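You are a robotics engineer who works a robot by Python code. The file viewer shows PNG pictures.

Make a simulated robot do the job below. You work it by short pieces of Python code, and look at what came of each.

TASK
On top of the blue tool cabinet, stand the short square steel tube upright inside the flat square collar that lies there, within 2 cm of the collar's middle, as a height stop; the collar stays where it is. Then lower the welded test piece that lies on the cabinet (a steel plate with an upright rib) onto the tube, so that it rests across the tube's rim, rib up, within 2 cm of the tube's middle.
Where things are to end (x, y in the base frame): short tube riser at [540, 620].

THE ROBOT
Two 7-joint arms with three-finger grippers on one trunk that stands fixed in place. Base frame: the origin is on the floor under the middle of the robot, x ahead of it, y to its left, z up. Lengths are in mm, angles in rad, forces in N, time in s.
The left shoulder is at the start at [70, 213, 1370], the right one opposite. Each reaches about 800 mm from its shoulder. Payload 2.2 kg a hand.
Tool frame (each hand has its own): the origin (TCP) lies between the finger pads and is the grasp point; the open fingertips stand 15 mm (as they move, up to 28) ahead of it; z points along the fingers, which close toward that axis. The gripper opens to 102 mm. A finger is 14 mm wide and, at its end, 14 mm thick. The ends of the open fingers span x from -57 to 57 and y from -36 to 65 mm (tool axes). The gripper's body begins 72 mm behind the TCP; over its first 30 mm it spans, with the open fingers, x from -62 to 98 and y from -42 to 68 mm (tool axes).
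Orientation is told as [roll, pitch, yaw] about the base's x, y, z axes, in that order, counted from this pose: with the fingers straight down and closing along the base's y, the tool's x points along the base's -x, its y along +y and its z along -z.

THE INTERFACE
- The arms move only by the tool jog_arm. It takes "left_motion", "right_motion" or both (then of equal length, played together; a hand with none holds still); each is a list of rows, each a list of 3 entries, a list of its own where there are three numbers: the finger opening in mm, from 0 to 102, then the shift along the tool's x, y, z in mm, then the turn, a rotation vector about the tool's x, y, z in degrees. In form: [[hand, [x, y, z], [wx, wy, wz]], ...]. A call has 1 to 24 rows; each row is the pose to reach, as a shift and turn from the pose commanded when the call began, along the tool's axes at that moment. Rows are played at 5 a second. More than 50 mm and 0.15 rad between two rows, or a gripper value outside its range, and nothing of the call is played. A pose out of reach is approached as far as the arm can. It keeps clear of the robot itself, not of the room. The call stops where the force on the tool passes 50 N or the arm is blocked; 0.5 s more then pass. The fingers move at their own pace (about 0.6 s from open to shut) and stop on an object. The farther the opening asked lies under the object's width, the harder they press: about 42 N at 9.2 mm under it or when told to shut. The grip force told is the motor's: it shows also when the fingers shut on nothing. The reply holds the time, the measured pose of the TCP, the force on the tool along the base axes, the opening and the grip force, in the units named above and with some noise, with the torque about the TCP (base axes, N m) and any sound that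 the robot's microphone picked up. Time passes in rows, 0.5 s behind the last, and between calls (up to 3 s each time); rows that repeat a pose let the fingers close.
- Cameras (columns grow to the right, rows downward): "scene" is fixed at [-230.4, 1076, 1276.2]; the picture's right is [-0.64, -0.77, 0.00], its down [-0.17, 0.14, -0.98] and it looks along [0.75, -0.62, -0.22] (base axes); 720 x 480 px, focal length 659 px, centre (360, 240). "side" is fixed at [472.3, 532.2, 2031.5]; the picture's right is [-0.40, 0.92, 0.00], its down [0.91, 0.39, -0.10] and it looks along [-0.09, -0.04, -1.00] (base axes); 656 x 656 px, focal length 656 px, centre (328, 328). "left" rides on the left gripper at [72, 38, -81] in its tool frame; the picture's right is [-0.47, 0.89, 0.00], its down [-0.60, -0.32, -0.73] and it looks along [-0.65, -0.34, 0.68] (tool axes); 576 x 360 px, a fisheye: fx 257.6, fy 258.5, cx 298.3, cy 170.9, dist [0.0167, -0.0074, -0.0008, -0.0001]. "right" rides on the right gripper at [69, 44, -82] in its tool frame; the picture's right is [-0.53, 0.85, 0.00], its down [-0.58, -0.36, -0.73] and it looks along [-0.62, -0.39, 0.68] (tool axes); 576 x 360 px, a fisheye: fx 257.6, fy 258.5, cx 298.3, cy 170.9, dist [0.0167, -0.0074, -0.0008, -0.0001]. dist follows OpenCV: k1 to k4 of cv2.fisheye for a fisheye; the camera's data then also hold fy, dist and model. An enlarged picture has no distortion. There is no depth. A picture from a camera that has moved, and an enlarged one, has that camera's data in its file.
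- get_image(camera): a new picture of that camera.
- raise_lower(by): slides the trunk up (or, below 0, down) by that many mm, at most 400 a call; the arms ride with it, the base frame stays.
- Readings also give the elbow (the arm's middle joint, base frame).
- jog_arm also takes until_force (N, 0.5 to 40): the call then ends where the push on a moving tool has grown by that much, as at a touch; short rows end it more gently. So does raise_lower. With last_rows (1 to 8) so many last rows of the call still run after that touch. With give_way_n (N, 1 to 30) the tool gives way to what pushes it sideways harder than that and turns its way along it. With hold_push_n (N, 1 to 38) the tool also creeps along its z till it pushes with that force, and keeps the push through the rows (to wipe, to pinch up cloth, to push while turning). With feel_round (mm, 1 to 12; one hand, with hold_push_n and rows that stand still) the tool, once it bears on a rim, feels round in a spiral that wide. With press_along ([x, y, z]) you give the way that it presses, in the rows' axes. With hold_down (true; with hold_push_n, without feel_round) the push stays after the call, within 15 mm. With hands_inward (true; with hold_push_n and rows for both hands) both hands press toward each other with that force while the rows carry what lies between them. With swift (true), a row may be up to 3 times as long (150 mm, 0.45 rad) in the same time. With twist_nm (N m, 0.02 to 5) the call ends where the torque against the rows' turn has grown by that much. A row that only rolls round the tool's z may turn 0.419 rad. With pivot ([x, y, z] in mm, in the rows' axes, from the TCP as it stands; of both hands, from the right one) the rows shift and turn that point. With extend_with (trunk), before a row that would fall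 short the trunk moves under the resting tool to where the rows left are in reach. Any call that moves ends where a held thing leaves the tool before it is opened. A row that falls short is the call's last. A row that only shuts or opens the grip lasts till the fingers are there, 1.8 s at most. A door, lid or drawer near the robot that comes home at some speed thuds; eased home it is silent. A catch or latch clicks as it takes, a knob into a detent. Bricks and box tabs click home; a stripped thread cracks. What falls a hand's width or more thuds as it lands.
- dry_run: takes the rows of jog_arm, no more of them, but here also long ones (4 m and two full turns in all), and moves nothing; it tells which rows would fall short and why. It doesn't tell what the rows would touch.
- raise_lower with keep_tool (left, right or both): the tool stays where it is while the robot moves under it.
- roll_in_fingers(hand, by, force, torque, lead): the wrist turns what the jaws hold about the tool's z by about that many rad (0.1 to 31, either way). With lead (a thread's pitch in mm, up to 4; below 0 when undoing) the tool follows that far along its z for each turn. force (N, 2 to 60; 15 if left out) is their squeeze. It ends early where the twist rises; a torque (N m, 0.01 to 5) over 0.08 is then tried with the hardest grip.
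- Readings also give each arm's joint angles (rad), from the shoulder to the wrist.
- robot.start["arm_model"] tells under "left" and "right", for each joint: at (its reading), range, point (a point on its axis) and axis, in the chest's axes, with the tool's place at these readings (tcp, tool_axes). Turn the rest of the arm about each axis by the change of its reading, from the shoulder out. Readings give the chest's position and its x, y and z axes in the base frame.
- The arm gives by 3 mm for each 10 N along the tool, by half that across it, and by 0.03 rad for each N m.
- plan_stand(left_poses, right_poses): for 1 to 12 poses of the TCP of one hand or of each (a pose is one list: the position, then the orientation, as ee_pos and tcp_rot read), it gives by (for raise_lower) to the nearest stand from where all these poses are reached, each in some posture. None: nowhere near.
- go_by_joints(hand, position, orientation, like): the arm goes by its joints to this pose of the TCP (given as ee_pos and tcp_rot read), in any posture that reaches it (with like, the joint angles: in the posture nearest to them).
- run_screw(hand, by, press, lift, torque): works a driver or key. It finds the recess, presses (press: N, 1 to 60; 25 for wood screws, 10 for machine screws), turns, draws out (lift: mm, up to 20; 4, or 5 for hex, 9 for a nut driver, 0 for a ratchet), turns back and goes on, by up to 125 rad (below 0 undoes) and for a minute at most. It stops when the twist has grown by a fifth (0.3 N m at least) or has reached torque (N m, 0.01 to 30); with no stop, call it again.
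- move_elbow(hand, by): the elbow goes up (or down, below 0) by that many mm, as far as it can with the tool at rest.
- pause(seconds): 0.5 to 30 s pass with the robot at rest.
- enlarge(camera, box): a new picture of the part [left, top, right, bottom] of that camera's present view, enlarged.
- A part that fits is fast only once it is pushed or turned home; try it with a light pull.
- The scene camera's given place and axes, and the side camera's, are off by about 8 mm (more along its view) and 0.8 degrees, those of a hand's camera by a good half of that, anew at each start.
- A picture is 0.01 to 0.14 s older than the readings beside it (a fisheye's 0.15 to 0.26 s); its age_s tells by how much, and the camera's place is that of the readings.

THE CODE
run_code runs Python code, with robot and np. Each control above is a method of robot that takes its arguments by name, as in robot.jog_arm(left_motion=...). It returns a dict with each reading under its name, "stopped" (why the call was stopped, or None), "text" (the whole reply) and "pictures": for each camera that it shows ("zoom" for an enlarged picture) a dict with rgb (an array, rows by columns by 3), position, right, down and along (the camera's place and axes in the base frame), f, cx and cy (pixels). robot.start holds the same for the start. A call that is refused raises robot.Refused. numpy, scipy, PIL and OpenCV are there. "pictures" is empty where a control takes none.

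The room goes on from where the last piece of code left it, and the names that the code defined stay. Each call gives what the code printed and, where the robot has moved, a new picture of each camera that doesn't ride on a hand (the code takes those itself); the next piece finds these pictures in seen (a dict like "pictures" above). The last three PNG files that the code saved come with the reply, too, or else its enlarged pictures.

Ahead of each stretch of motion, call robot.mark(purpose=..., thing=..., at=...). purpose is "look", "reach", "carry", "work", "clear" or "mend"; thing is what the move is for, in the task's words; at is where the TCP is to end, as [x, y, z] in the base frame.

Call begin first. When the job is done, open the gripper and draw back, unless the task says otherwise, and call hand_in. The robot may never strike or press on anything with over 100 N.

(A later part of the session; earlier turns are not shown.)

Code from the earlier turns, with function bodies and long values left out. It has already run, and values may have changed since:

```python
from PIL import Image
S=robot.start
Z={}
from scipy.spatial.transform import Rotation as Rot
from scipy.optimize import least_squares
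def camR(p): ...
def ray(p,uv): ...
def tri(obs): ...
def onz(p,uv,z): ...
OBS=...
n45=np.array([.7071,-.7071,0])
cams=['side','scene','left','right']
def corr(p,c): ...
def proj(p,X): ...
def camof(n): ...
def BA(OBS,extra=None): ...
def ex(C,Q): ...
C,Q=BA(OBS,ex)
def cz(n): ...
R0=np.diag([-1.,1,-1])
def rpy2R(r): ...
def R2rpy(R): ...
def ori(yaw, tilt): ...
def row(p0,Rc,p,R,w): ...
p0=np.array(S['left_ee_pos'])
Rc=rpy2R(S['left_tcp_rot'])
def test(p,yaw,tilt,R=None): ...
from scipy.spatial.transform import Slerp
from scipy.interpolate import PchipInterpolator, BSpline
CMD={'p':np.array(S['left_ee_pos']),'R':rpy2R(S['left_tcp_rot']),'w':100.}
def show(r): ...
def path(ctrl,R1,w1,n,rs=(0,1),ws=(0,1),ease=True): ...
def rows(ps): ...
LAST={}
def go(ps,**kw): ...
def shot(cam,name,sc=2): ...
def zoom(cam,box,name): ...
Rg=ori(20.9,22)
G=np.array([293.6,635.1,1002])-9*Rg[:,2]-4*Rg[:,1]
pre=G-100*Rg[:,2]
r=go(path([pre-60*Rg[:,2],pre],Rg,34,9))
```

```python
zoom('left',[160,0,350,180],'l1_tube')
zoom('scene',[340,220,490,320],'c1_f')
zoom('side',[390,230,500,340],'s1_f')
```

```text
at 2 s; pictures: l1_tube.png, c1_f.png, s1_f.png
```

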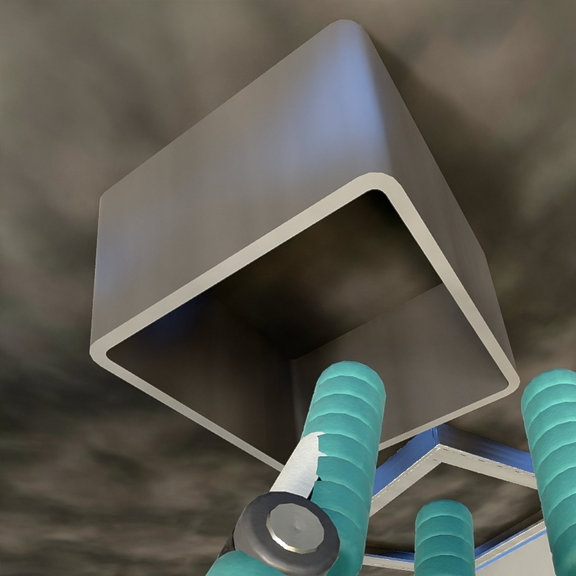

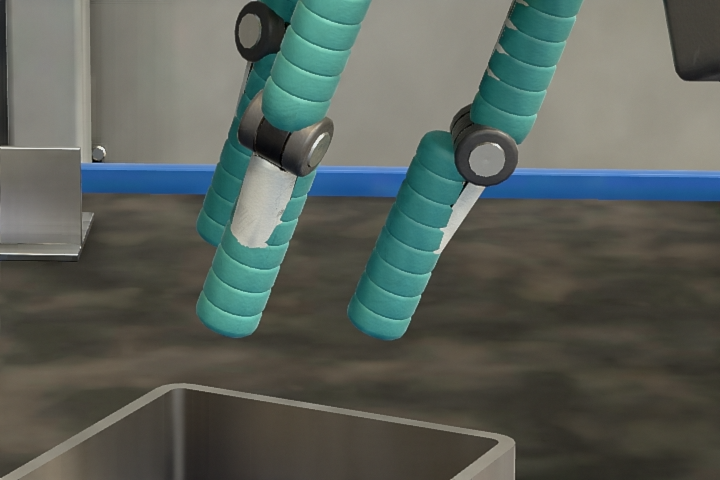

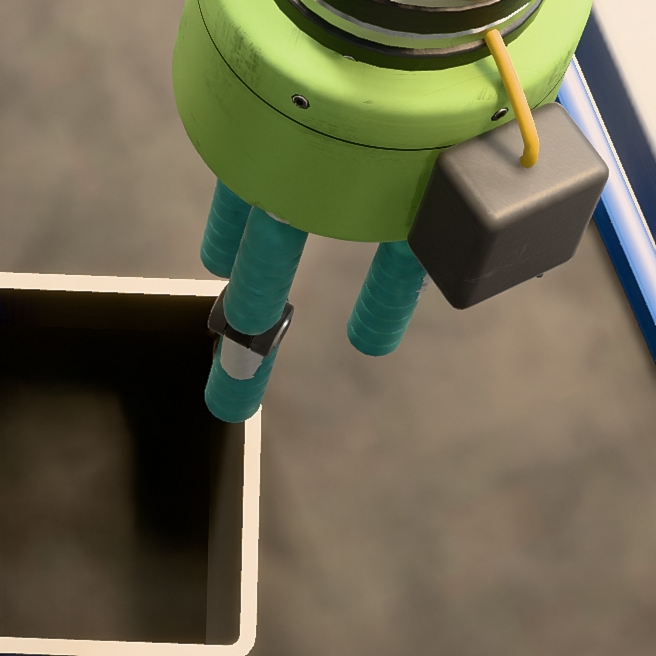

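```python
T1=(np.array(r['left_ee_pos']),rpy2R(r['left_tcp_rot']))
T0=(np.array(S['left_ee_pos']),rpy2R(S['left_tcp_rot']))
TRt=(np.array(S['right_ee_pos']),rpy2R(S['right_tcp_rot']))
FD={'y':np.array([0,1.,0]),'p':np.array([.866,-.5,0]),'m':np.array([-.866,-.5,0])}
def tip(T,f,rad,z): return T[0]+T[1]@(FD[f]*rad+[0,0,z])
for n in ['c1_f','s1_f','l1_tube']:
    print(n,{f:proj(cz(n),tip(T1,f,22.6,27)) for f in FD})
print({f:proj(cz('c_hands'),tip(T0,f,57,15)) for f in FD},{f:proj(cz('c_hands'),tip(TRt,f,57,15)) for f in FD})
for k in ['tTR','tTL','tBR','cA']: print(k,proj(cz('l1_tube'),Q[k]))
OBS['tTR'].append(('l1_tube',(387,162)));OBS['tTL'].append(('l1_tube',(81,354)));OBS['tBR'].append(('l1_tube',(525,388)));OBS['cA'].append(('l1_tube',(438,444)))
OBS['fy']=[('c1_f',(226,324)),('s1_f',(373,333)),('l1_tube',(558,391))]
OBS['fp']=[('c1_f',(377,326)),('s1_f',(226,255)),('l1_tube',(351,383))]
OBS['fm']=[('s1_f',(232,398)),('l1_tube',(443,511))]
def ex2(C,Q):
    r=ex(C,Q)
    c=T1[1].T@((Q['fy']+Q['fp']+Q['fm'])/3-T1[0])
    r+=[c[0]/.7,c[1]/.7,(c[2]-26.5)/1.5]
    for T,o in ((T0,{'y':(132,448),'p':(361,441),'m':(191,426)}),(TRt,{'y':(444,303),'p':(601,301),'m':(465,299)})):
        for f,uv in o.items(): r+=list((proj(corr(Z['c_hands'],C['scene']),tip(T,f,57,15))-uv)/3)
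    return r
C,Q=BA(OBS,ex2)
def rep():
    for c in C: print(c,C[c][:3],np.degrees(C[c][3:]))
    for g in (['cA','cB','cC','cD'],['tTR','tBR','tBL','tTL'],['pNR','pNL','pFL','pFR']):
        print(np.mean([Q[k] for k in g],0),[(float(round(np.linalg.norm(Q[a]-Q[b]),1)),float(round(np.degrees(np.arctan2(*(Q[b]-Q[a])[1::-1])),1))) for a,b in zip(g,g[1:]+g[:1])])
    print(Q['rR'],Q['rL'])
rep()
for k in ['fy','fp','fm']: print(k,T1[1].T@(Q[k]-T1[0]))
```

```text
c1_f {'y': array([245.2 , 319.82]), 'p': array([387.14, 323.11]), 'm': array([242.37, 240.02])}
s1_f {'y': array([369.08, 318.42]), 'p': array([229.13, 245.15]), 'm': array([234.07, 381.39])}
l1_tube {'y': array([542.  , 383.66]), 'p': array([343.6 , 376.17]), 'm': array([435.52, 504.54])}
{'y': array([142.32, 454.93]), 'p': array([365.  , 448.38]), 'm': array([198.12, 433.31])} {'y': array([449.85, 309.09]), 'p': array([603.06, 306.13]), 'm': array([467.56, 304.29])}
tTR [383.89 155.23]
tTL [ 74.04 348.36]
tBR [522.   383.97]
cA [435.5  441.74]
cost 26.74074964863325 82
side [ 3.04 -3.43  6.86] [ 0.34 -0.07 -0.22]
scene [-0.52 -0.71  0.79] [ 0.18  0.35 -0.73]
left [-3.3  -1.84  3.15] [-0.03  0.22  0.18]
right [ 0.07 -2.5  -3.74] [-0.19  0.01  0.08]
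[541.77 621.29 975.4 ] [(154.7, 44.8), (153.7, -45.1), (154.7, -135.0), (154.0, 134.9)]
[ 307.65  589.56 1019.4 ] [(98.2, 20.8), (99.3, -69.3), (97.8, -159.2), (99.2, 111.0)]
[695.25 389.79 962.22] [(98.9, 44.9), (59.4, -45.2), (98.8, -135.1), (59.4, 134.9)]
[648.24 366.86 999.05] [718.51 436.56 998.97]
fy [-0.27 24.12 28.47]
fp [ 20.47 -11.58  28.3 ]
fm [-19.95 -11.5   28.65]
at 2 s; pictures: none, as the robot has not moved
```

```python
tc=np.mean([Q[k] for k in ['tTR','tBR','tBL','tTL']],0)
Rg=ori(20.85,22)
wall=tc+47.6*Rg[:,1];wall[2]=1001
G=wall-9*Rg[:,2]-3.2*Rg[:,1]
print(G)
robot.mark(purpose='reach',thing='short square steel tube',at=G.round().tolist())
ps=path([G-55*Rg[:,2],G],Rg,34,7)
ps+=[(G,Rg,34),(G,Rg,0),(G,Rg,0)]
r=go(ps)
shot('left','l2');zoom('scene',[320,270,500,390],'c2');
```

```text
[ 288.69  629.85 1009.34]
stopped None
clock 5.1
left_ee_pos [288.5, 631.4, 1008.8]
left_tcp_rot [-0.002, -0.381, 0.36]
left_contact_force [-1.1, -0.2, -0.3]
left_wrist_torque [-0.01, 0.02, 0.0]
left_width 6.6
left_finger_force 41.3
left_joint angles [0.808, 1.827, -1.628, 1.602, 1.759, -0.398, 0.065]
left_elbow [34.5, 510.7, 1401.7]
right_ee_pos [466.3, 74.8, 1257.5]
right_elbow [365.9, -182.2, 1428.6]
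right_contact_force [0.0, 0.0, -0.6]
chest position [-0.3, 0.4, 1369.6]
>> left joints allow a turn about the tool's z of: [3.142, -3.665]
at 5 s; pictures: scene, side, l2.png, c2.png
```

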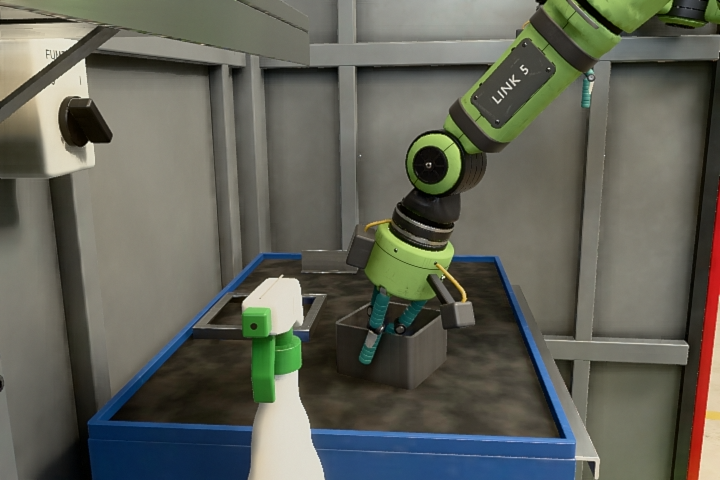

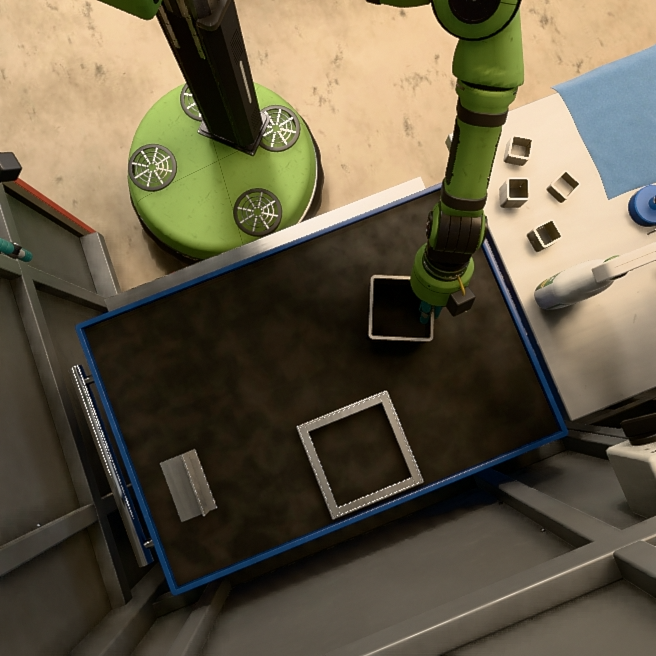

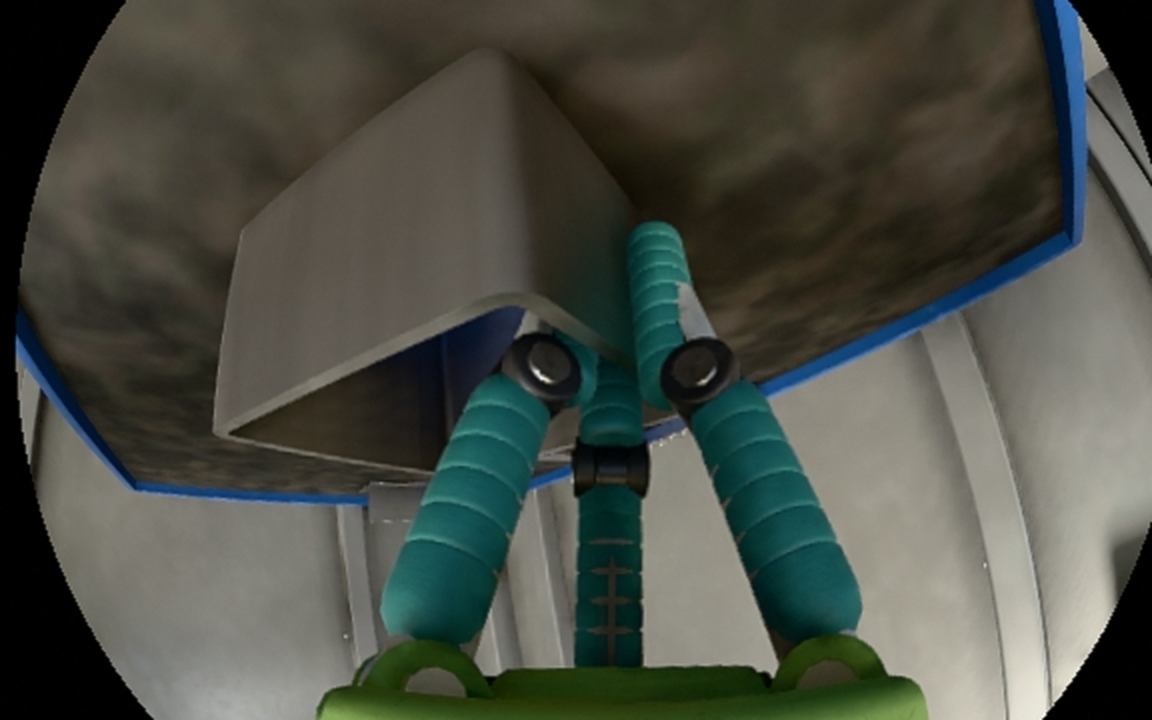

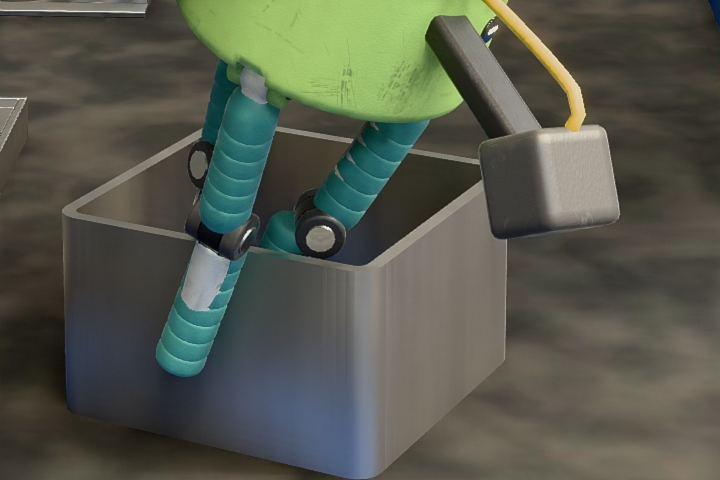

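```python
zoom('left',[90,10,350,250],'l2_tube')
Tg=(np.array(r['left_ee_pos']),rpy2R(r['left_tcp_rot']))
tube_in=Tg[1].T@(tc-Tg[0])
cc=np.array([541.3,620.9,tc[2]])
Rp=ori(45.0,22)
Pp=cc-Rp@tube_in
print(Pp)
print(robot.dry_run(left_motion=[row(CMD['p'],CMD['R'],Pp-[0,0,4],Rp,0)])['text'])
robot.mark(purpose='carry',thing='short square steel tube',at=Pp.round().tolist())
up=np.array([0,0,1.])
ps=path([G+65*up,Pp+72*up-[25,3,0],Pp+48*up],Rp,0,16,rs=(.12,.92))
r=go(ps)
zoom('left',[90,10,350,250],'l3_tube');zoom('scene',[170,210,380,350],'c3');zoom('side',[285,380,435,530],'s3');
```

```text
[ 506.58  651.12 1008.88]
every row is in reach
stopped None
clock 8.9
left_ee_pos [508.4, 651.6, 1056.9]
left_tcp_rot [0.007, -0.382, 0.78]
left_contact_force [0.8, -0.8, -6.9]
left_wrist_torque [0.17, 0.23, -0.02]
left_width 6.6
left_finger_force 42.1
left_joint angles [1.014, 1.155, -1.086, 0.874, 1.229, -1.073, 0.522]
left_elbow [200.1, 476.4, 1302.8]
right_ee_pos [467.4, 75.4, 1257.9]
right_elbow [365.9, -182.2, 1428.6]
right_contact_force [0.1, -1.0, -0.2]
chest position [0.7, 0.8, 1369.9]
>> left joints allow a turn about the tool's z of: [3.491, -2.443]
at 9 s; pictures: scene, side, l3_tube.png, c3.png, s3.png
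```

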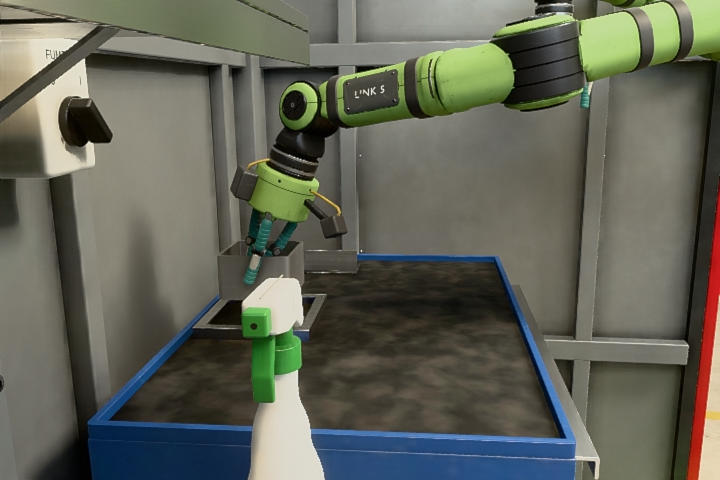

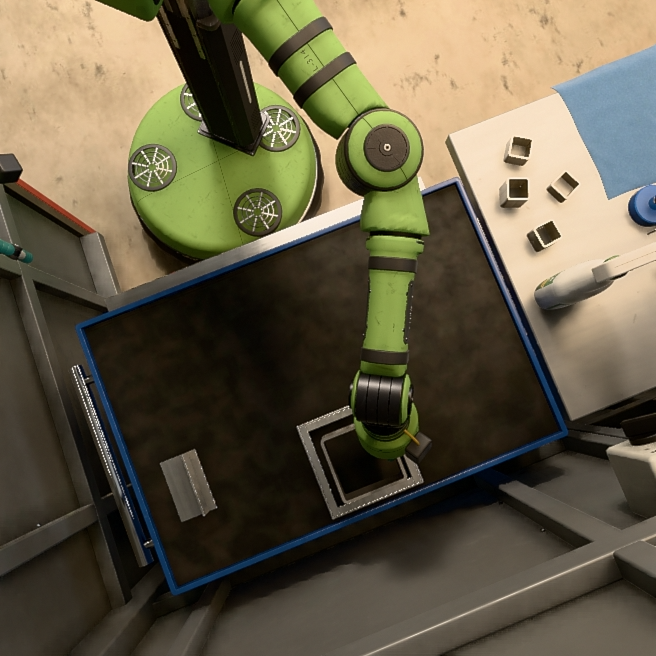

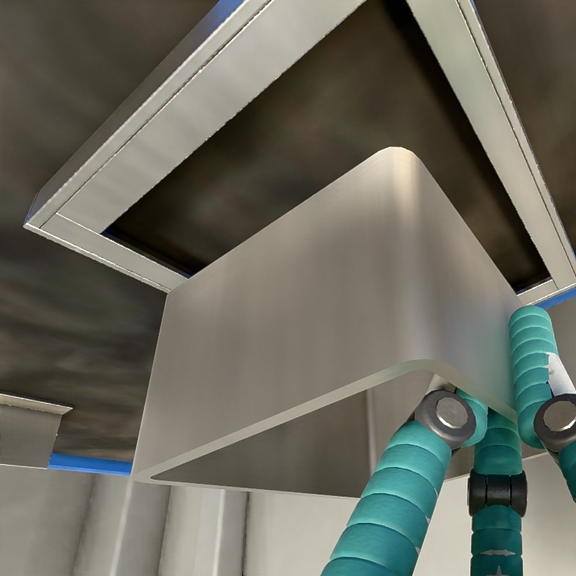

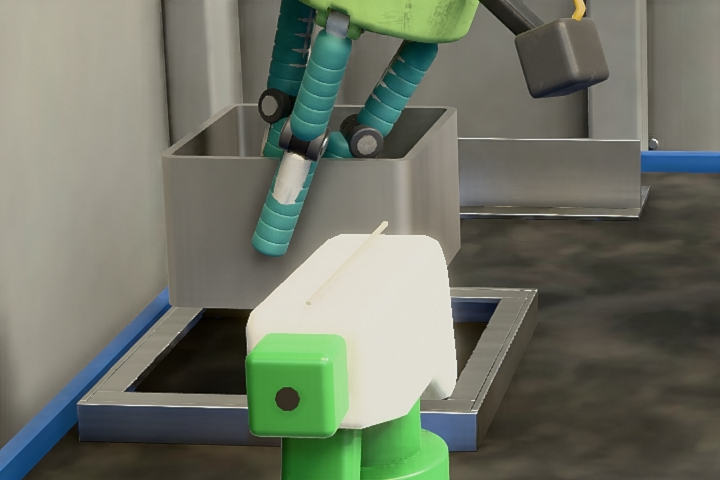

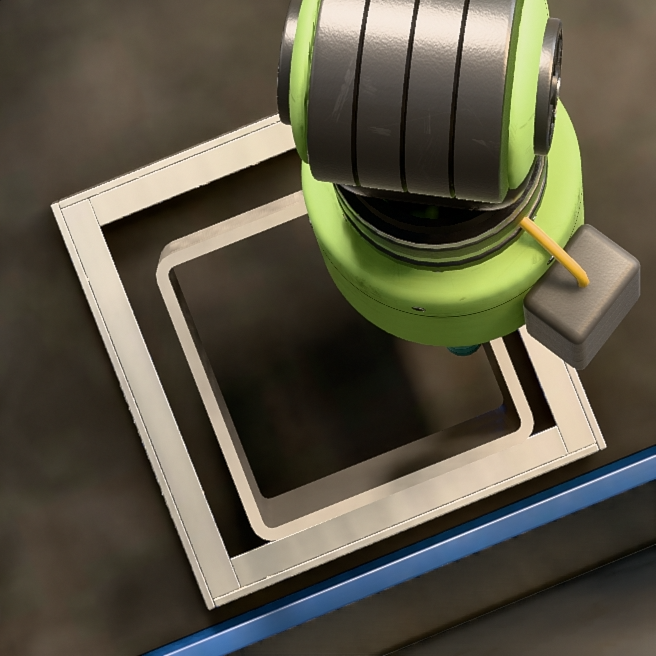

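```python
H={}
for k,o in {'B':[('s3',(541,439)),('c3',(158,157))],'C':[('s3',(257,547)),('c3',(232,103))],'D':[('s3',(149,262)),('c3',(460,108))]}.items():
    H[k],e=tri([(cz(n),uv) for n,uv in o]);print(k,H[k],np.array(e))
print((H['B']+H['D'])/2,np.degrees(np.arctan2(*(H['C']-H['D'])[1::-1])))
ci=[onz(cz('s_collar'),uv,975.4) for uv in [(425,97),(556,426),(232,558),(101,226)]]
print(np.mean(ci,0),np.linalg.norm(ci[0]-ci[1]))
print(onz(cz('l3_tube'),(24,226),975.4),Q['cD'])
print(onz(cz('l3_tube'),(101,234),975.4),ci[3]);print(onz(cz('l3_tube'),(553,279),975.4),ci[1])
```

```text
B [ 541.48  691.6  1066.32] [0.82 0.82]
C [ 610.8   620.16 1064.67] [0.03 0.03]
D [ 539.91  551.32 1063.67] [0.17 0.17]
[ 540.7   621.46 1064.99] 44.163340672812424
[541.93 621.42 975.4 ] 126.51832124826124
[543.9  511.46 975.4 ] [541.33 512.15 975.29]
[544.04 530.96 975.4 ] [541.45 531.74 975.4 ]
[543.99 711.02 975.4 ] [542.58 710.61 975.4 ]
at 9 s; pictures: none, as the robot has not moved
```

```python
robot.mark(purpose='carry',thing='short square steel tube',at=Pp.round().tolist())
ps=path([Pp-3*up],Rp,0,11,ease=False)
r=go(ps,until_force=6)
zoom('scene',[170,230,380,370],'c4');zoom('side',[285,380,435,530],'s4');shot('left','l4');
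```

```text
stopped stopped in row 11 (left hand): the force on the tool changed by as much as was asked; the commanded pose now lies on the row's line, as far along as the tool got
clock 11.9
left_ee_pos [506.5, 650.7, 1010.7]
left_tcp_rot [-0.004, -0.382, 0.782]
left_contact_force [0.7, -0.1, -5.9]
left_wrist_torque [0.17, 0.24, 0.04]
left_width 6.6
left_finger_force 41.7
left_joint angles [0.963, 1.084, -1.131, 0.745, 1.29, -0.949, 0.475]
left_elbow [210.8, 467.0, 1285.8]
right_ee_pos [467.1, 75.3, 1257.9]
right_elbow [365.9, -182.2, 1428.6]
right_contact_force [0.9, -0.4, -0.2]
chest position [0.4, 0.7, 1370.3]
>> left joints allow a turn about the tool's z of: [3.491, -2.443]
>> stopped in row 11 (left hand): the force on the tool changed by as much as was asked; the commanded pose now lies on the row's line, as far along as the tool got
at 12 s; pictures: scene, side, c4.png, s4.png, l4.png
```

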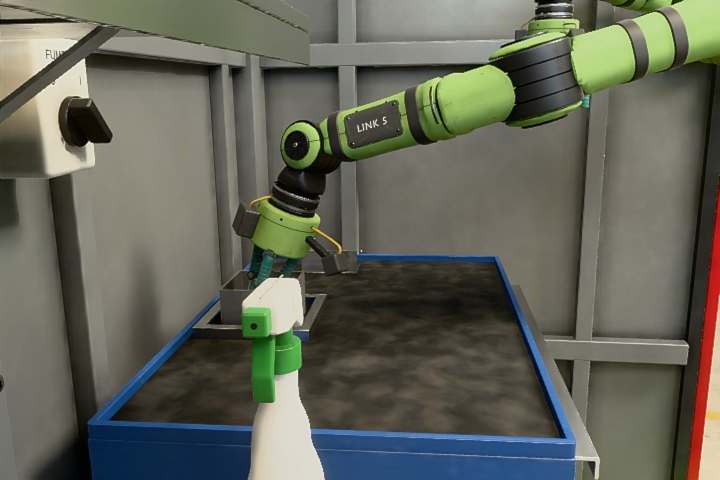

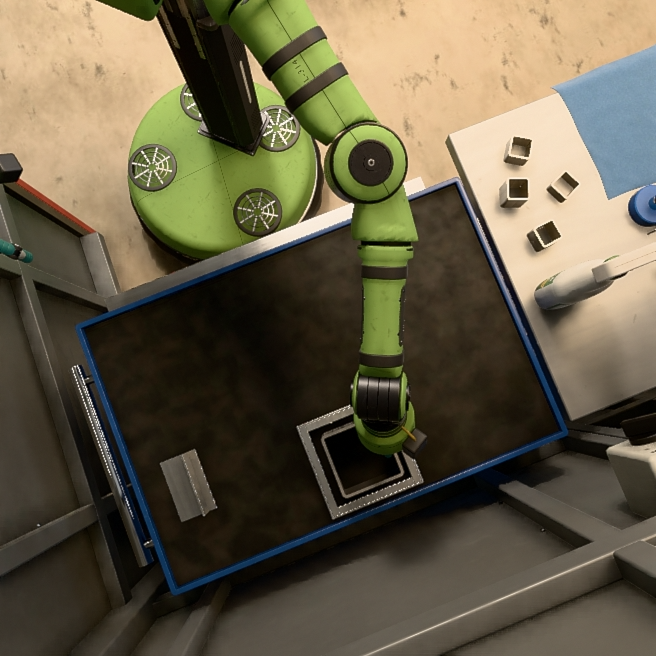

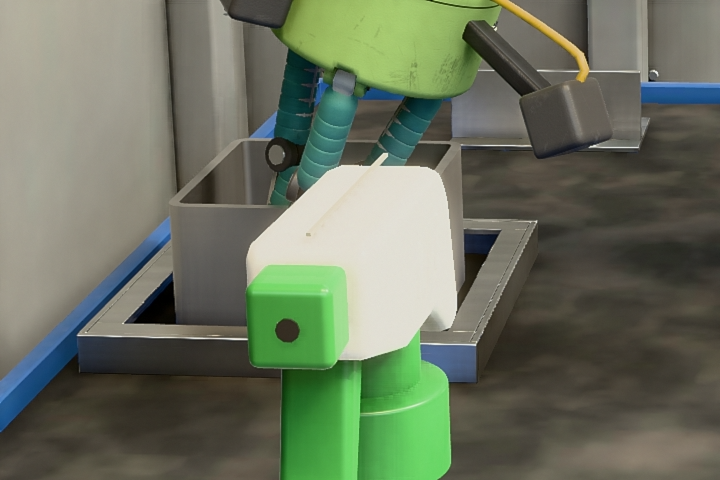

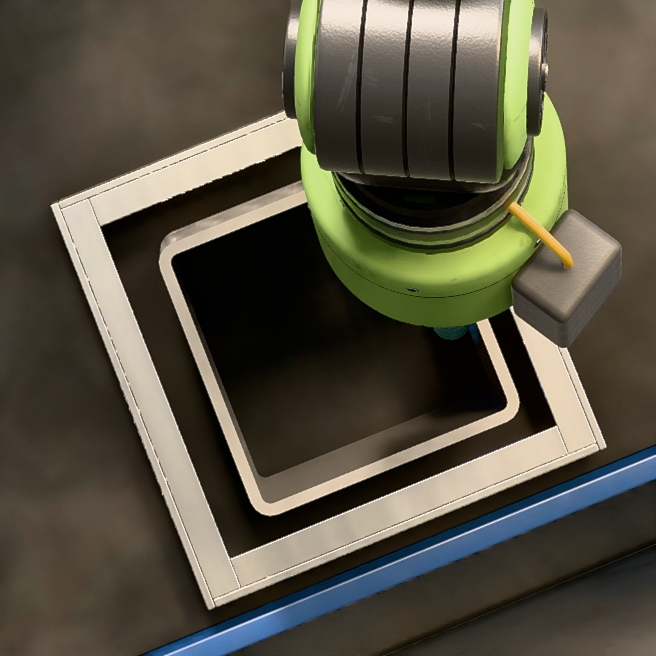

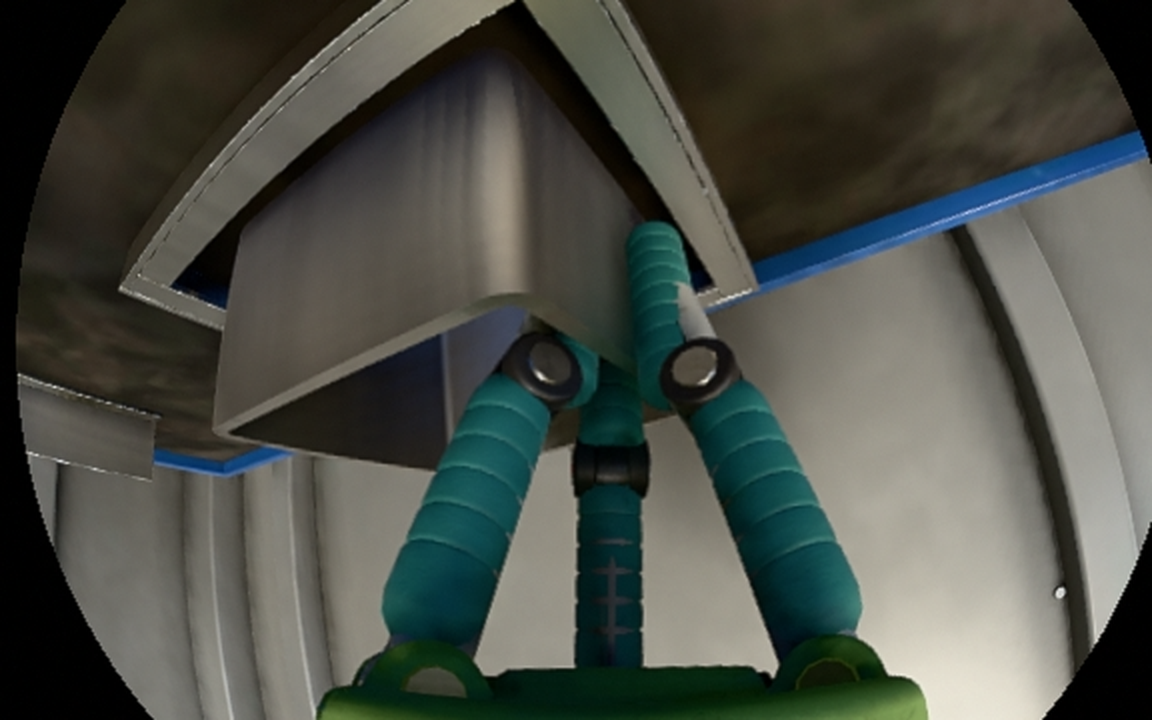

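```python
CMD.update(p=np.array([Pp[0],Pp[1],r['left_ee_pos'][2]]),R=Rp)
Pd=CMD['p']-2*up
robot.mark(purpose='carry',thing='short square steel tube',at=Pd.round().tolist())
r=go([(Pd,Rp,0),(Pd,Rp,28)])
assert r['left_width']>15 and not r['stopped']
pc=np.mean([Q[k] for k in ['pNR','pNL','pFL','pFR']],0)
Rq=ori(44.9,36);e45=np.array([np.cos(np.radians(44.9)),np.sin(np.radians(44.9)),0])
def grasp2(pc):
    c=pc-5*e45;c[2]=pc[2]+19+11*np.cos(np.radians(36))
    return c-17.5*Rq[:,2]-2.5*Rq[:,1]
G2=grasp2(pc);pre2=G2-75*Rq[:,2]
print(G2,pre2,robot.dry_run(left_motion=[row(CMD['p'],CMD['R'],G2,Rq,28)])['text'])
ps=path([Pd-50*Rp[:,2],Pd-105*Rp[:,2],pre2-55*Rq[:,2],pre2],Rq,28,18,rs=(.2,.92))
for p,R,w in ps: print(p)
robot.mark(purpose='reach',thing='welded test piece',at=G2.round().tolist())
r=go(ps)
shot('left','l5');zoom('side',[285,380,435,530],'s5');zoom('scene',[270,190,420,290],'c5');
```

```text
stopped None
clock 12.8
left_ee_pos [506.5, 651.6, 1007.5]
left_tcp_rot [-0.003, -0.382, 0.785]
left_contact_force [0.8, -0.2, 0.4]
left_wrist_torque [-0.02, 0.01, -0.02]
left_width 25.7
left_finger_force 0.0
left_joint angles [0.963, 1.075, -1.129, 0.728, 1.288, -0.946, 0.468]
left_elbow [213.7, 466.7, 1285.2]
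right_ee_pos [467.2, 74.4, 1258.1]
right_elbow [365.9, -182.2, 1428.6]
right_contact_force [-0.2, 0.0, -0.6]
chest position [0.8, 0.4, 1369.5]
>> left joints allow a turn about the tool's z of: [3.491, -2.443]
[ 686.19  377.23 1004.27] [ 654.96  346.11 1064.95] every row is in reach
[ 504.29  648.83 1016.69]
[ 500.7   645.24 1029.27]
[ 495.86  640.4  1046.21]
[ 489.87  634.41 1067.18]
[ 486.26  622.86 1089.27]
[ 495.91  596.49 1098.4 ]
[ 508.94  567.42 1102.94]
[ 523.53  536.93 1105.57]
[ 538.95  505.8  1107.05]
[ 554.66  474.78 1107.73]
[ 570.36  444.74 1107.62]
[ 585.98  416.62 1106.33]
[ 601.28  391.34 1103.57]
[ 616.03  369.89 1098.97]
[ 629.96  353.57 1092.  ]
[ 642.27  344.44 1082.31]
[ 650.8   343.52 1072.01]
[ 654.96  346.11 1064.95]
stopped None
clock 17.0
left_ee_pos [654.0, 345.2, 1065.3]
left_tcp_rot [0.002, -0.626, 0.78]
left_contact_force [-0.8, -0.1, 0.1]
left_wrist_torque [-0.04, 0.06, 0.0]
left_width 25.7
left_finger_force 0.1
left_joint angles [1.136, 0.623, -1.243, 1.171, 0.609, -1.342, 1.381]
left_elbow [310.4, 365.2, 1268.2]
right_ee_pos [467.2, 74.1, 1258.3]
right_elbow [365.9, -182.2, 1428.6]
right_contact_force [-0.3, 0.6, 0.4]
chest position [0.8, -1.1, 1370.3]
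>> left joints allow a turn about the tool's z of: [4.712, -2.618]
at 17 s; pictures: scene, side, l5.png, s5.png, c5.png
```

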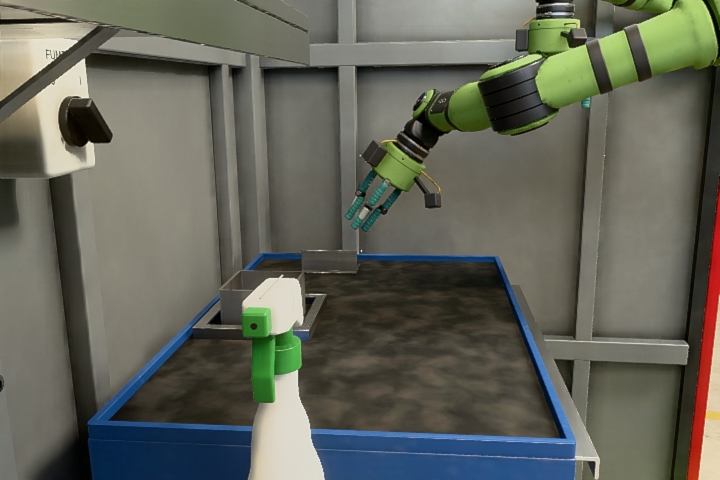

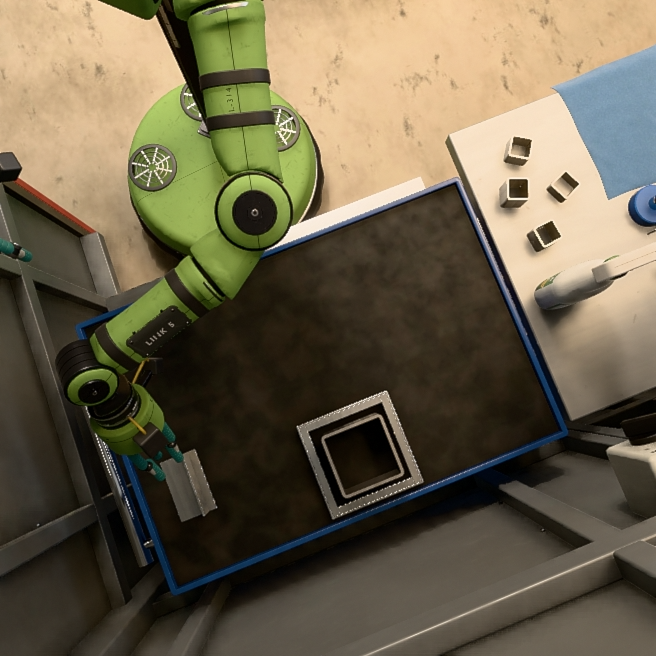

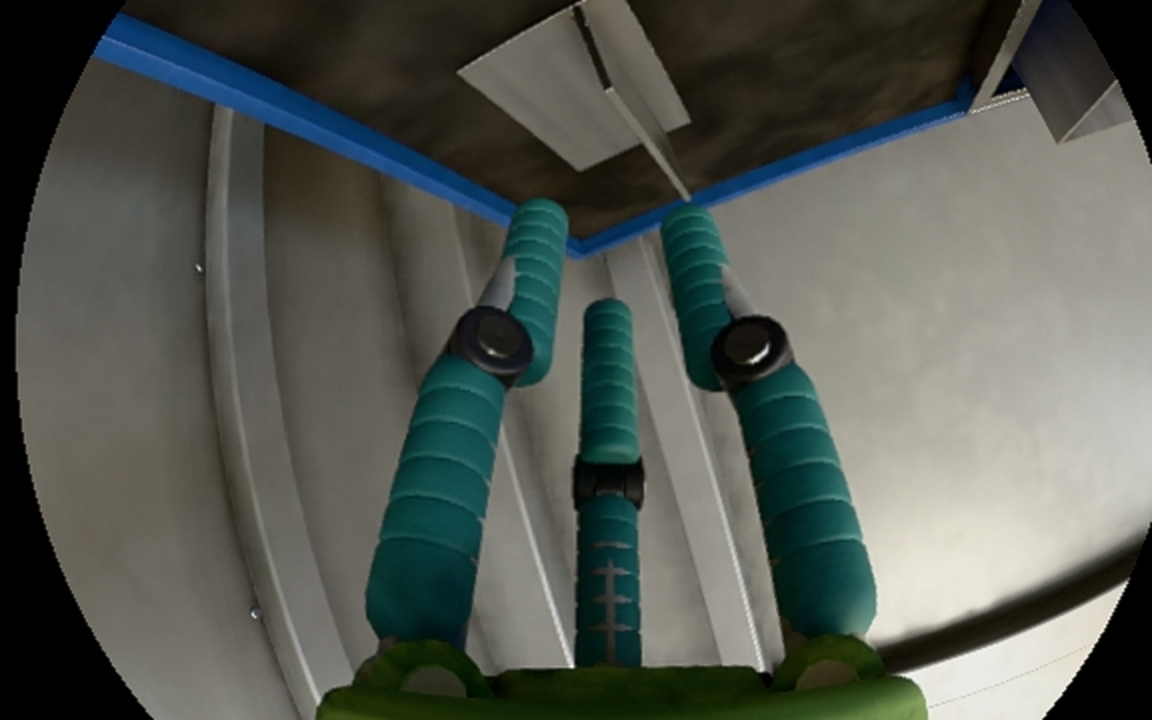

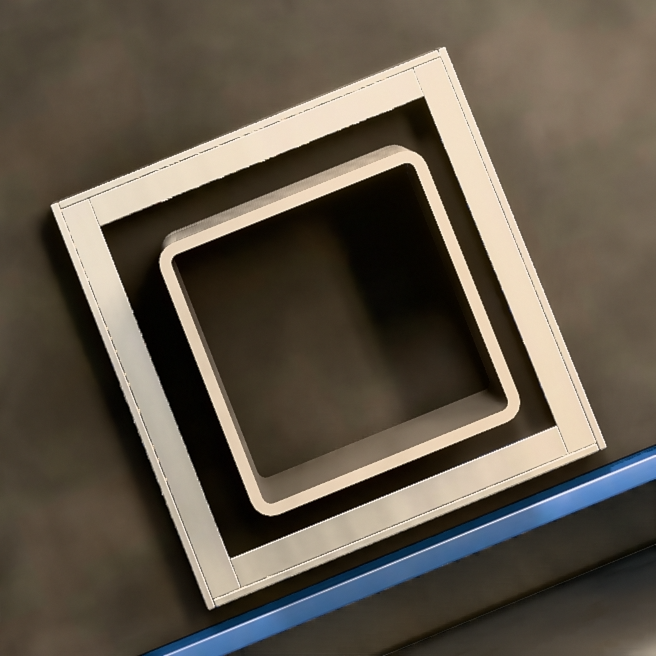

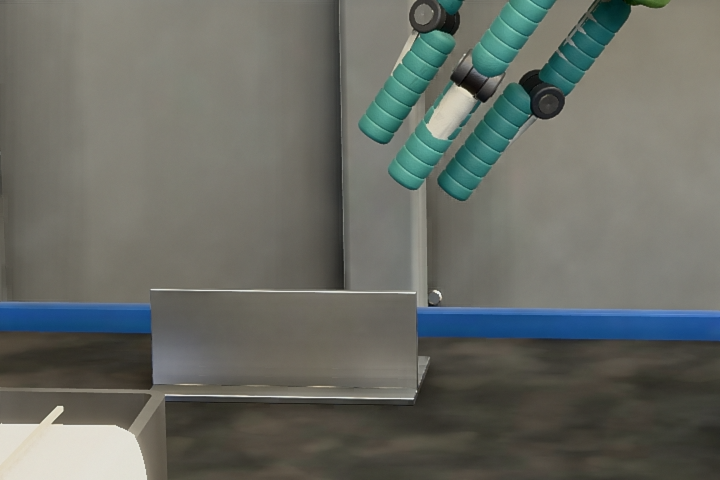

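```python
T5=(np.array(r['left_ee_pos']),rpy2R(r['left_tcp_rot']))
zoom('left',[220,0,370,130],'l5_p');zoom('side',[125,420,235,530],'s5_p')
tr=[onz(cz('s5'),uv,1019.4) for uv in [(421,144),(524,417),(256,522),(154,250)]]
print(np.array(tr),np.mean(tr,0))
for k in ['pFR','pFL','pNL','rR','rL']: print(k,proj(cz('l5_p'),Q[k]))
for n in ['c5','s5_p','l5_p']: print(n,{f:proj(cz(n),tip(T5,f,20.6,28.5)) for f in FD})
```

```text
[[ 468.64  623.08 1019.4 ]
 [ 540.94  691.85 1019.4 ]
 [ 609.96  620.67 1019.4 ]
 [ 538.69  551.97 1019.4 ]] [ 539.56  621.9  1019.4 ]
pFR [ 65.   194.78]
pFL [281.53 399.46]
pNL [473.73 304.  ]
rR [349.52 237.28]
rL [469.53 445.47]
c5 {'y': array([398.82, 178.32]), 'p': array([446.95, 189.25]), 'm': array([369.1 , 133.82])}
s5_p {'y': array([314.81, 242.9 ]), 'p': array([188.58, 230.02]), 'm': array([207.22, 350.59])}
l5_p {'y': array([447.44, 493.58]), 'p': array([213.93, 484.89]), 'm': array([319.72, 635.83])}
at 17 s; pictures: l5_p.png, s5_p.png
```

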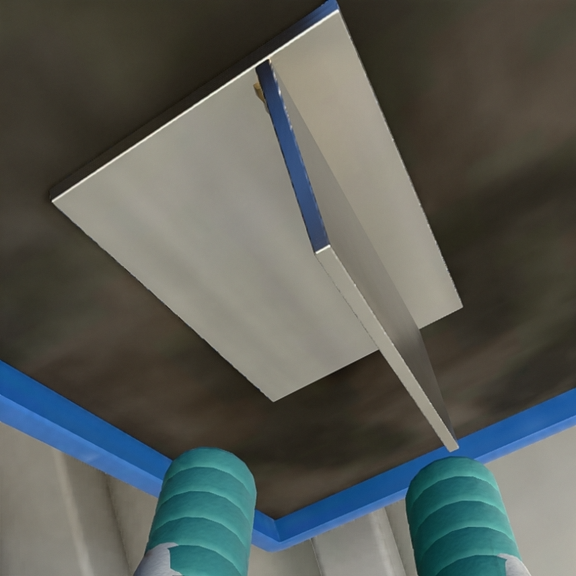

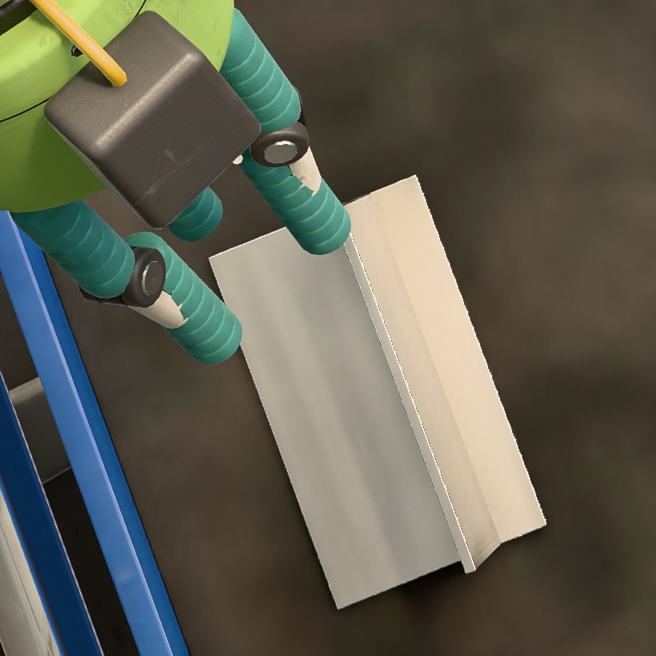

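```python
for k,uv in {'pFR':(52,202),'pFL':(273,402),'pNL':(463,306),'pNR':(339,9),'rR':(330,246),'rL':(459,448)}.items(): OBS[k].append(('l5_p',uv))
OBS['cD'].append(('l3_tube',(24,226)))
OBS['gy']=[('c5',(402,179)),('s5_p',(326,236)),('l5_p',(450,485))]
OBS['gp']=[('c5',(452,190)),('s5_p',(199,222)),('l5_p',(211,476))]
OBS['gm']=[('c5',(373,134)),('s5_p',(218,345))]
def ex3(C,Q):
    r=ex2(C,Q)
    c=T5[1].T@((Q['gy']+Q['gp']+Q['gm'])/3-T5[0])
    return r+[c[0]/.7,c[1]/.7,(c[2]-28)/1.]
C,Q=BA(OBS,ex3);rep()
for k in ['gy','gp','gm']: print(k,T5[1].T@(Q[k]-T5[0]))
for k in ['fy','fp','fm']: print(k,T1[1].T@(Q[k]-T1[0]))
pc=np.mean([Q[k] for k in ['pNR','pNL','pFL','pFR']],0);G2=grasp2(pc);print(G2)
print(robot.dry_run(left_motion=[row(CMD['p'],CMD['R'],G2,Rq,28)])['text'])
print('cmd-meas',CMD['p']-T5[0])
```

```text
cost 36.012301434456816 106
side [ 3.12 -7.76  2.51] [ 0.62 -0.03 -0.28]
scene [-0.57 -1.6  -1.1 ] [ 0.22  0.39 -0.81]
left [-3.07 -1.68  3.02] [0.06 0.27 0.04]
right [-0.27 -1.35 -2.13] [-0.11  0.04  0.03]
[543.93 621.32 975.13] [(155.4, 44.8), (154.4, -45.1), (155.4, -135.1), (154.9, 134.9)]
[ 308.44  589.62 1019.24] [(98.6, 20.8), (99.6, -69.3), (98.2, -159.3), (99.5, 110.9)]
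[698.29 388.49 961.37] [(99.5, 44.9), (59.8, -45.2), (99.3, -135.1), (59.8, 134.9)]
[651.13 365.32 998.44] [721.61 435.48 998.43]
gy [ 0.42 21.35 28.75]
gp [ 18.79 -10.03  28.65]
gm [-17.9  -10.18  28.38]
fy [-0.79 24.17 28.48]
fp [ 20.06 -11.63  28.39]
fm [-20.43 -11.59  28.58]
[ 689.23  375.93 1003.42]
every row is in reach
cmd-meas [ 0.96  0.91 -0.35]
at 17 s; pictures: scene, side
```

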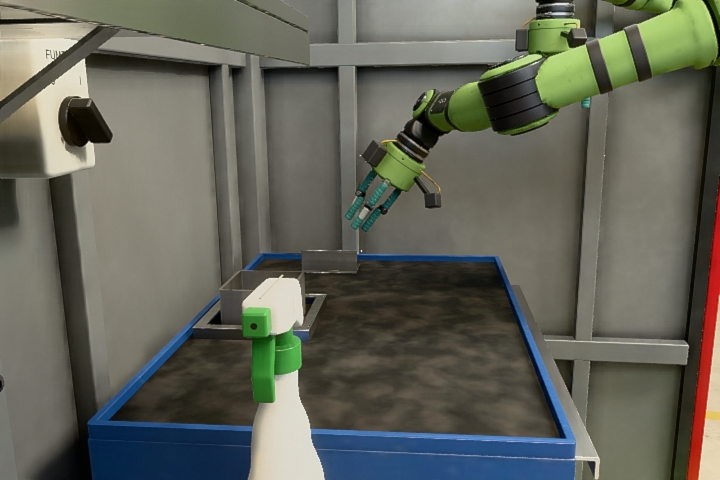

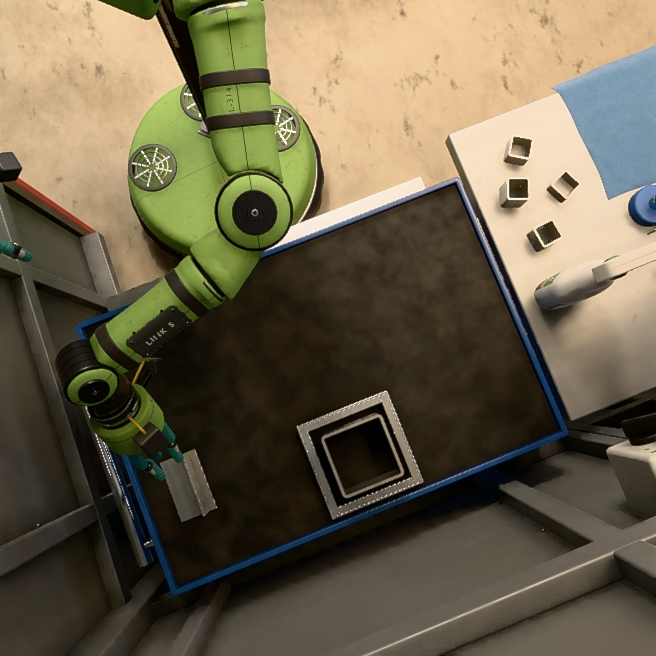

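```python
robot.mark(purpose='reach',thing='welded test piece',at=G2.round().tolist())
ps=path([G2-45*Rq[:,2],G2],Rq,28,7)
ps+=[(G2,Rq,28),(G2,Rq,0),(G2,Rq,0)]
r=go(ps)
zoom('left',[150,40,420,290],'l6');zoom('scene',[270,190,420,290],'c6');zoom('side',[125,420,235,530],'s6');
```

```text
stopped None
clock 19.4
left_ee_pos [688.6, 375.5, 1003.9]
left_tcp_rot [0.002, -0.624, 0.778]
left_contact_force [0.5, -0.4, 0.4]
left_wrist_torque [0.01, 0.03, 0.0]
left_width 5.2
left_finger_force 41.3
left_joint angles [1.121, 0.414, -1.229, 0.623, 0.611, -1.025, 1.204]
left_elbow [332.7, 311.1, 1253.9]
right_ee_pos [467.4, 74.0, 1258.2]
right_elbow [365.9, -182.2, 1428.6]
right_contact_force [-0.1, -0.6, -0.3]
chest position [0.9, -1.1, 1370.3]
>> left joints allow a turn about the tool's z of: [4.363, -1.92]
at 19 s; pictures: scene, side, l6.png, c6.png, s6.png
```

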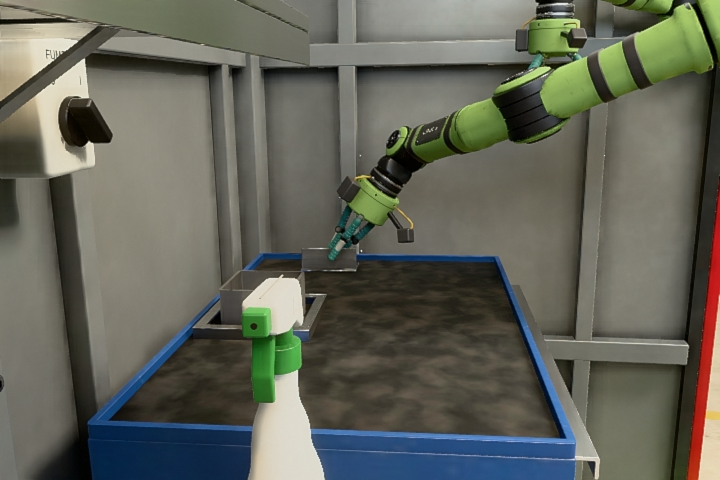

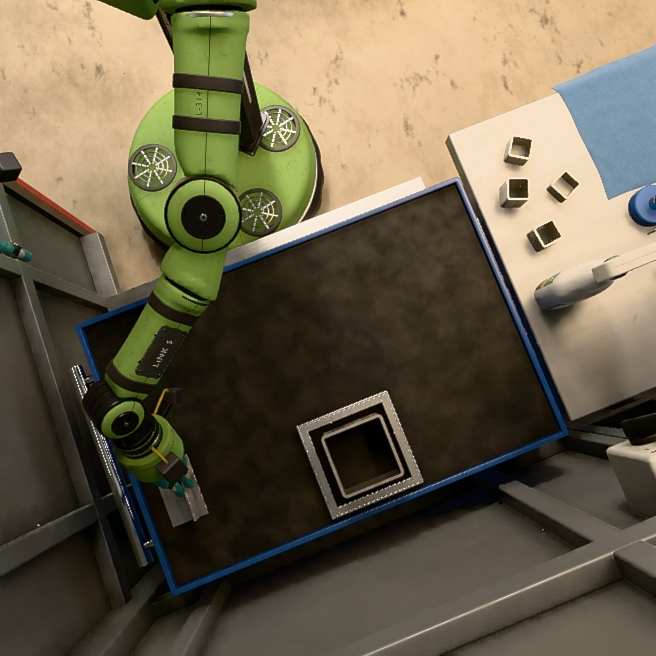

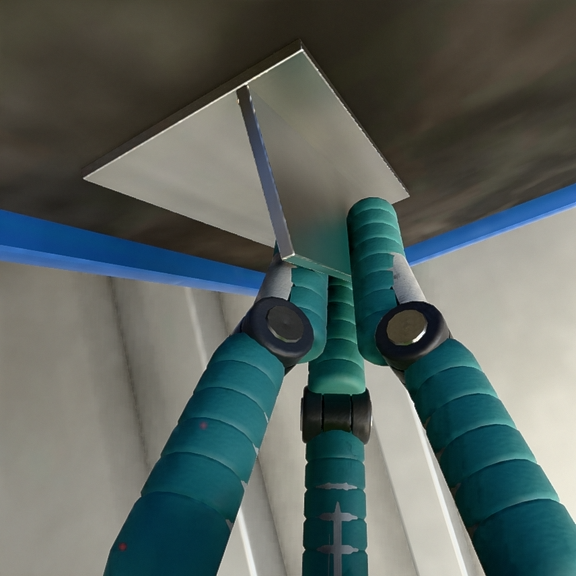

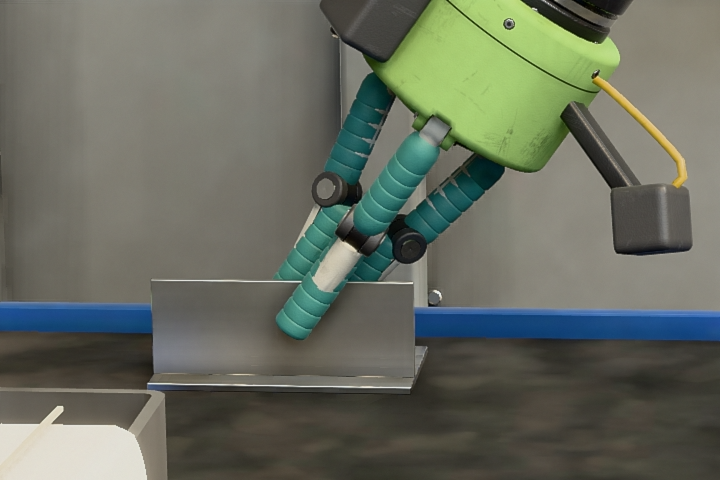

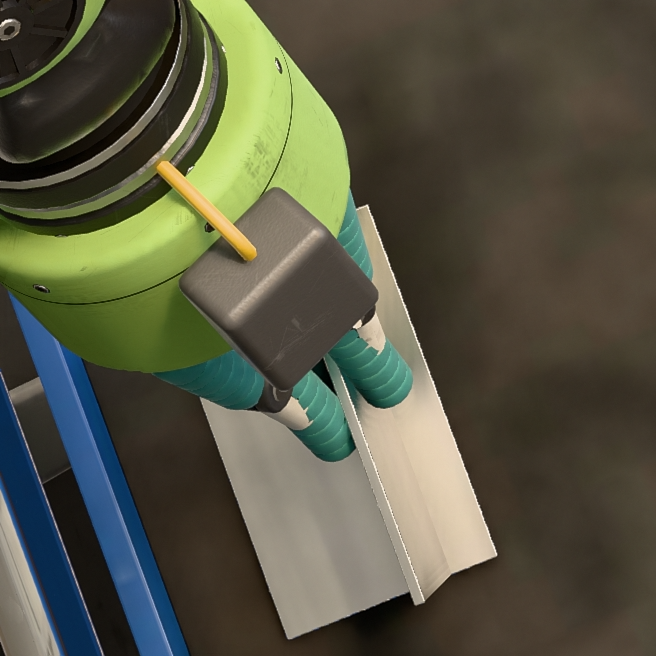

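```python
T6=(np.array(r['left_ee_pos']),rpy2R(r['left_tcp_rot']))
K=['pNR','pNL','pFL','pFR','rR','rL']
Rz0=Rot.from_euler('z',44.87,degrees=True).as_matrix()
M={k:Rz0.T@(Q[k]-pc) for k in K};print(M)
def fitpiece(O,x0):
    def res(x):
        R=Rot.from_euler('xyz',x[3:],degrees=True).as_matrix()
        return np.concatenate([proj(cz(n),x[:3]+R@M[k])-uv for n in O for k,uv in O[n].items()])
    o=least_squares(res,x0);print('pose',o.x,'rms',np.sqrt(np.mean(o.fun**2)));return o.x
O6={'s6':{'pNR':(368,205),'pNL':(497,555),'pFL':(288,639),'rL':(424,601)},
    'c6':{'pNL':(147,383),'pNR':(410,387),'pFR':(428,346),'rR':(413,283),'rL':(151,280)},
    'l6':{'pNR':(303,48),'pFR':(83,179),'pNL':(410,196),'rR':(294,255)}}
x6=fitpiece(O6,np.r_[pc,0,0,45])
fitpiece({k:O6[k] for k in ['s6','c6']},np.r_[pc,0,0,45])
piece_in=T6[1].T@(x6[:3]-T6[0]);print(piece_in)
tr=[onz(cz('s5'),uv,1019.2) for uv in [(421,144),(524,417),(256,522),(154,250)]];tm=np.mean(tr,0);print(np.array(tr),tm)
for yaw in (89,-1):
    Rf=ori(yaw,36);Pf=tm+[0,0,3]-Rf@piece_in
    print(yaw,Pf,np.linalg.norm(Pf-213.5*Rf[:,2]-[70,213.3,1370]),robot.dry_run(left_motion=[row(CMD['p'],CMD['R'],Pf-3*up,Rf,0)])['text'])
```

```text
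{'pNR': array([-49.71,  29.91,  -0.05]), 'pNL': array([49.74, 29.89, -0.01]), 'pFL': array([ 49.64, -29.91,   0.09]), 'pFR': array([-49.66, -29.88,  -0.03]), 'rR': array([-49.77,  16.85,  37.08]), 'rL': array([49.67, 16.85, 37.07])}
pose [710.53 379.95 963.13   0.05   0.51  44.69] rms 2.367332259833494
pose [710.64 379.69 961.71  -0.09  -0.05  44.56] rms 0.6531981170354813
[  8.61 -12.31  44.01]
[[ 470.15  623.19 1019.2 ]
 [ 542.91  692.31 1019.2 ]
 [ 612.27  620.69 1019.2 ]
 [ 540.5   551.66 1019.2 ]] [ 541.46  621.96 1019.2 ]
89 [ 528.82  603.27 1062.87] 544.5495508976876 every row is in reach
-1 [ 522.77  634.6  1062.87] 551.8470570416908 every row is in reach
at 19 s; pictures: scene, side
```

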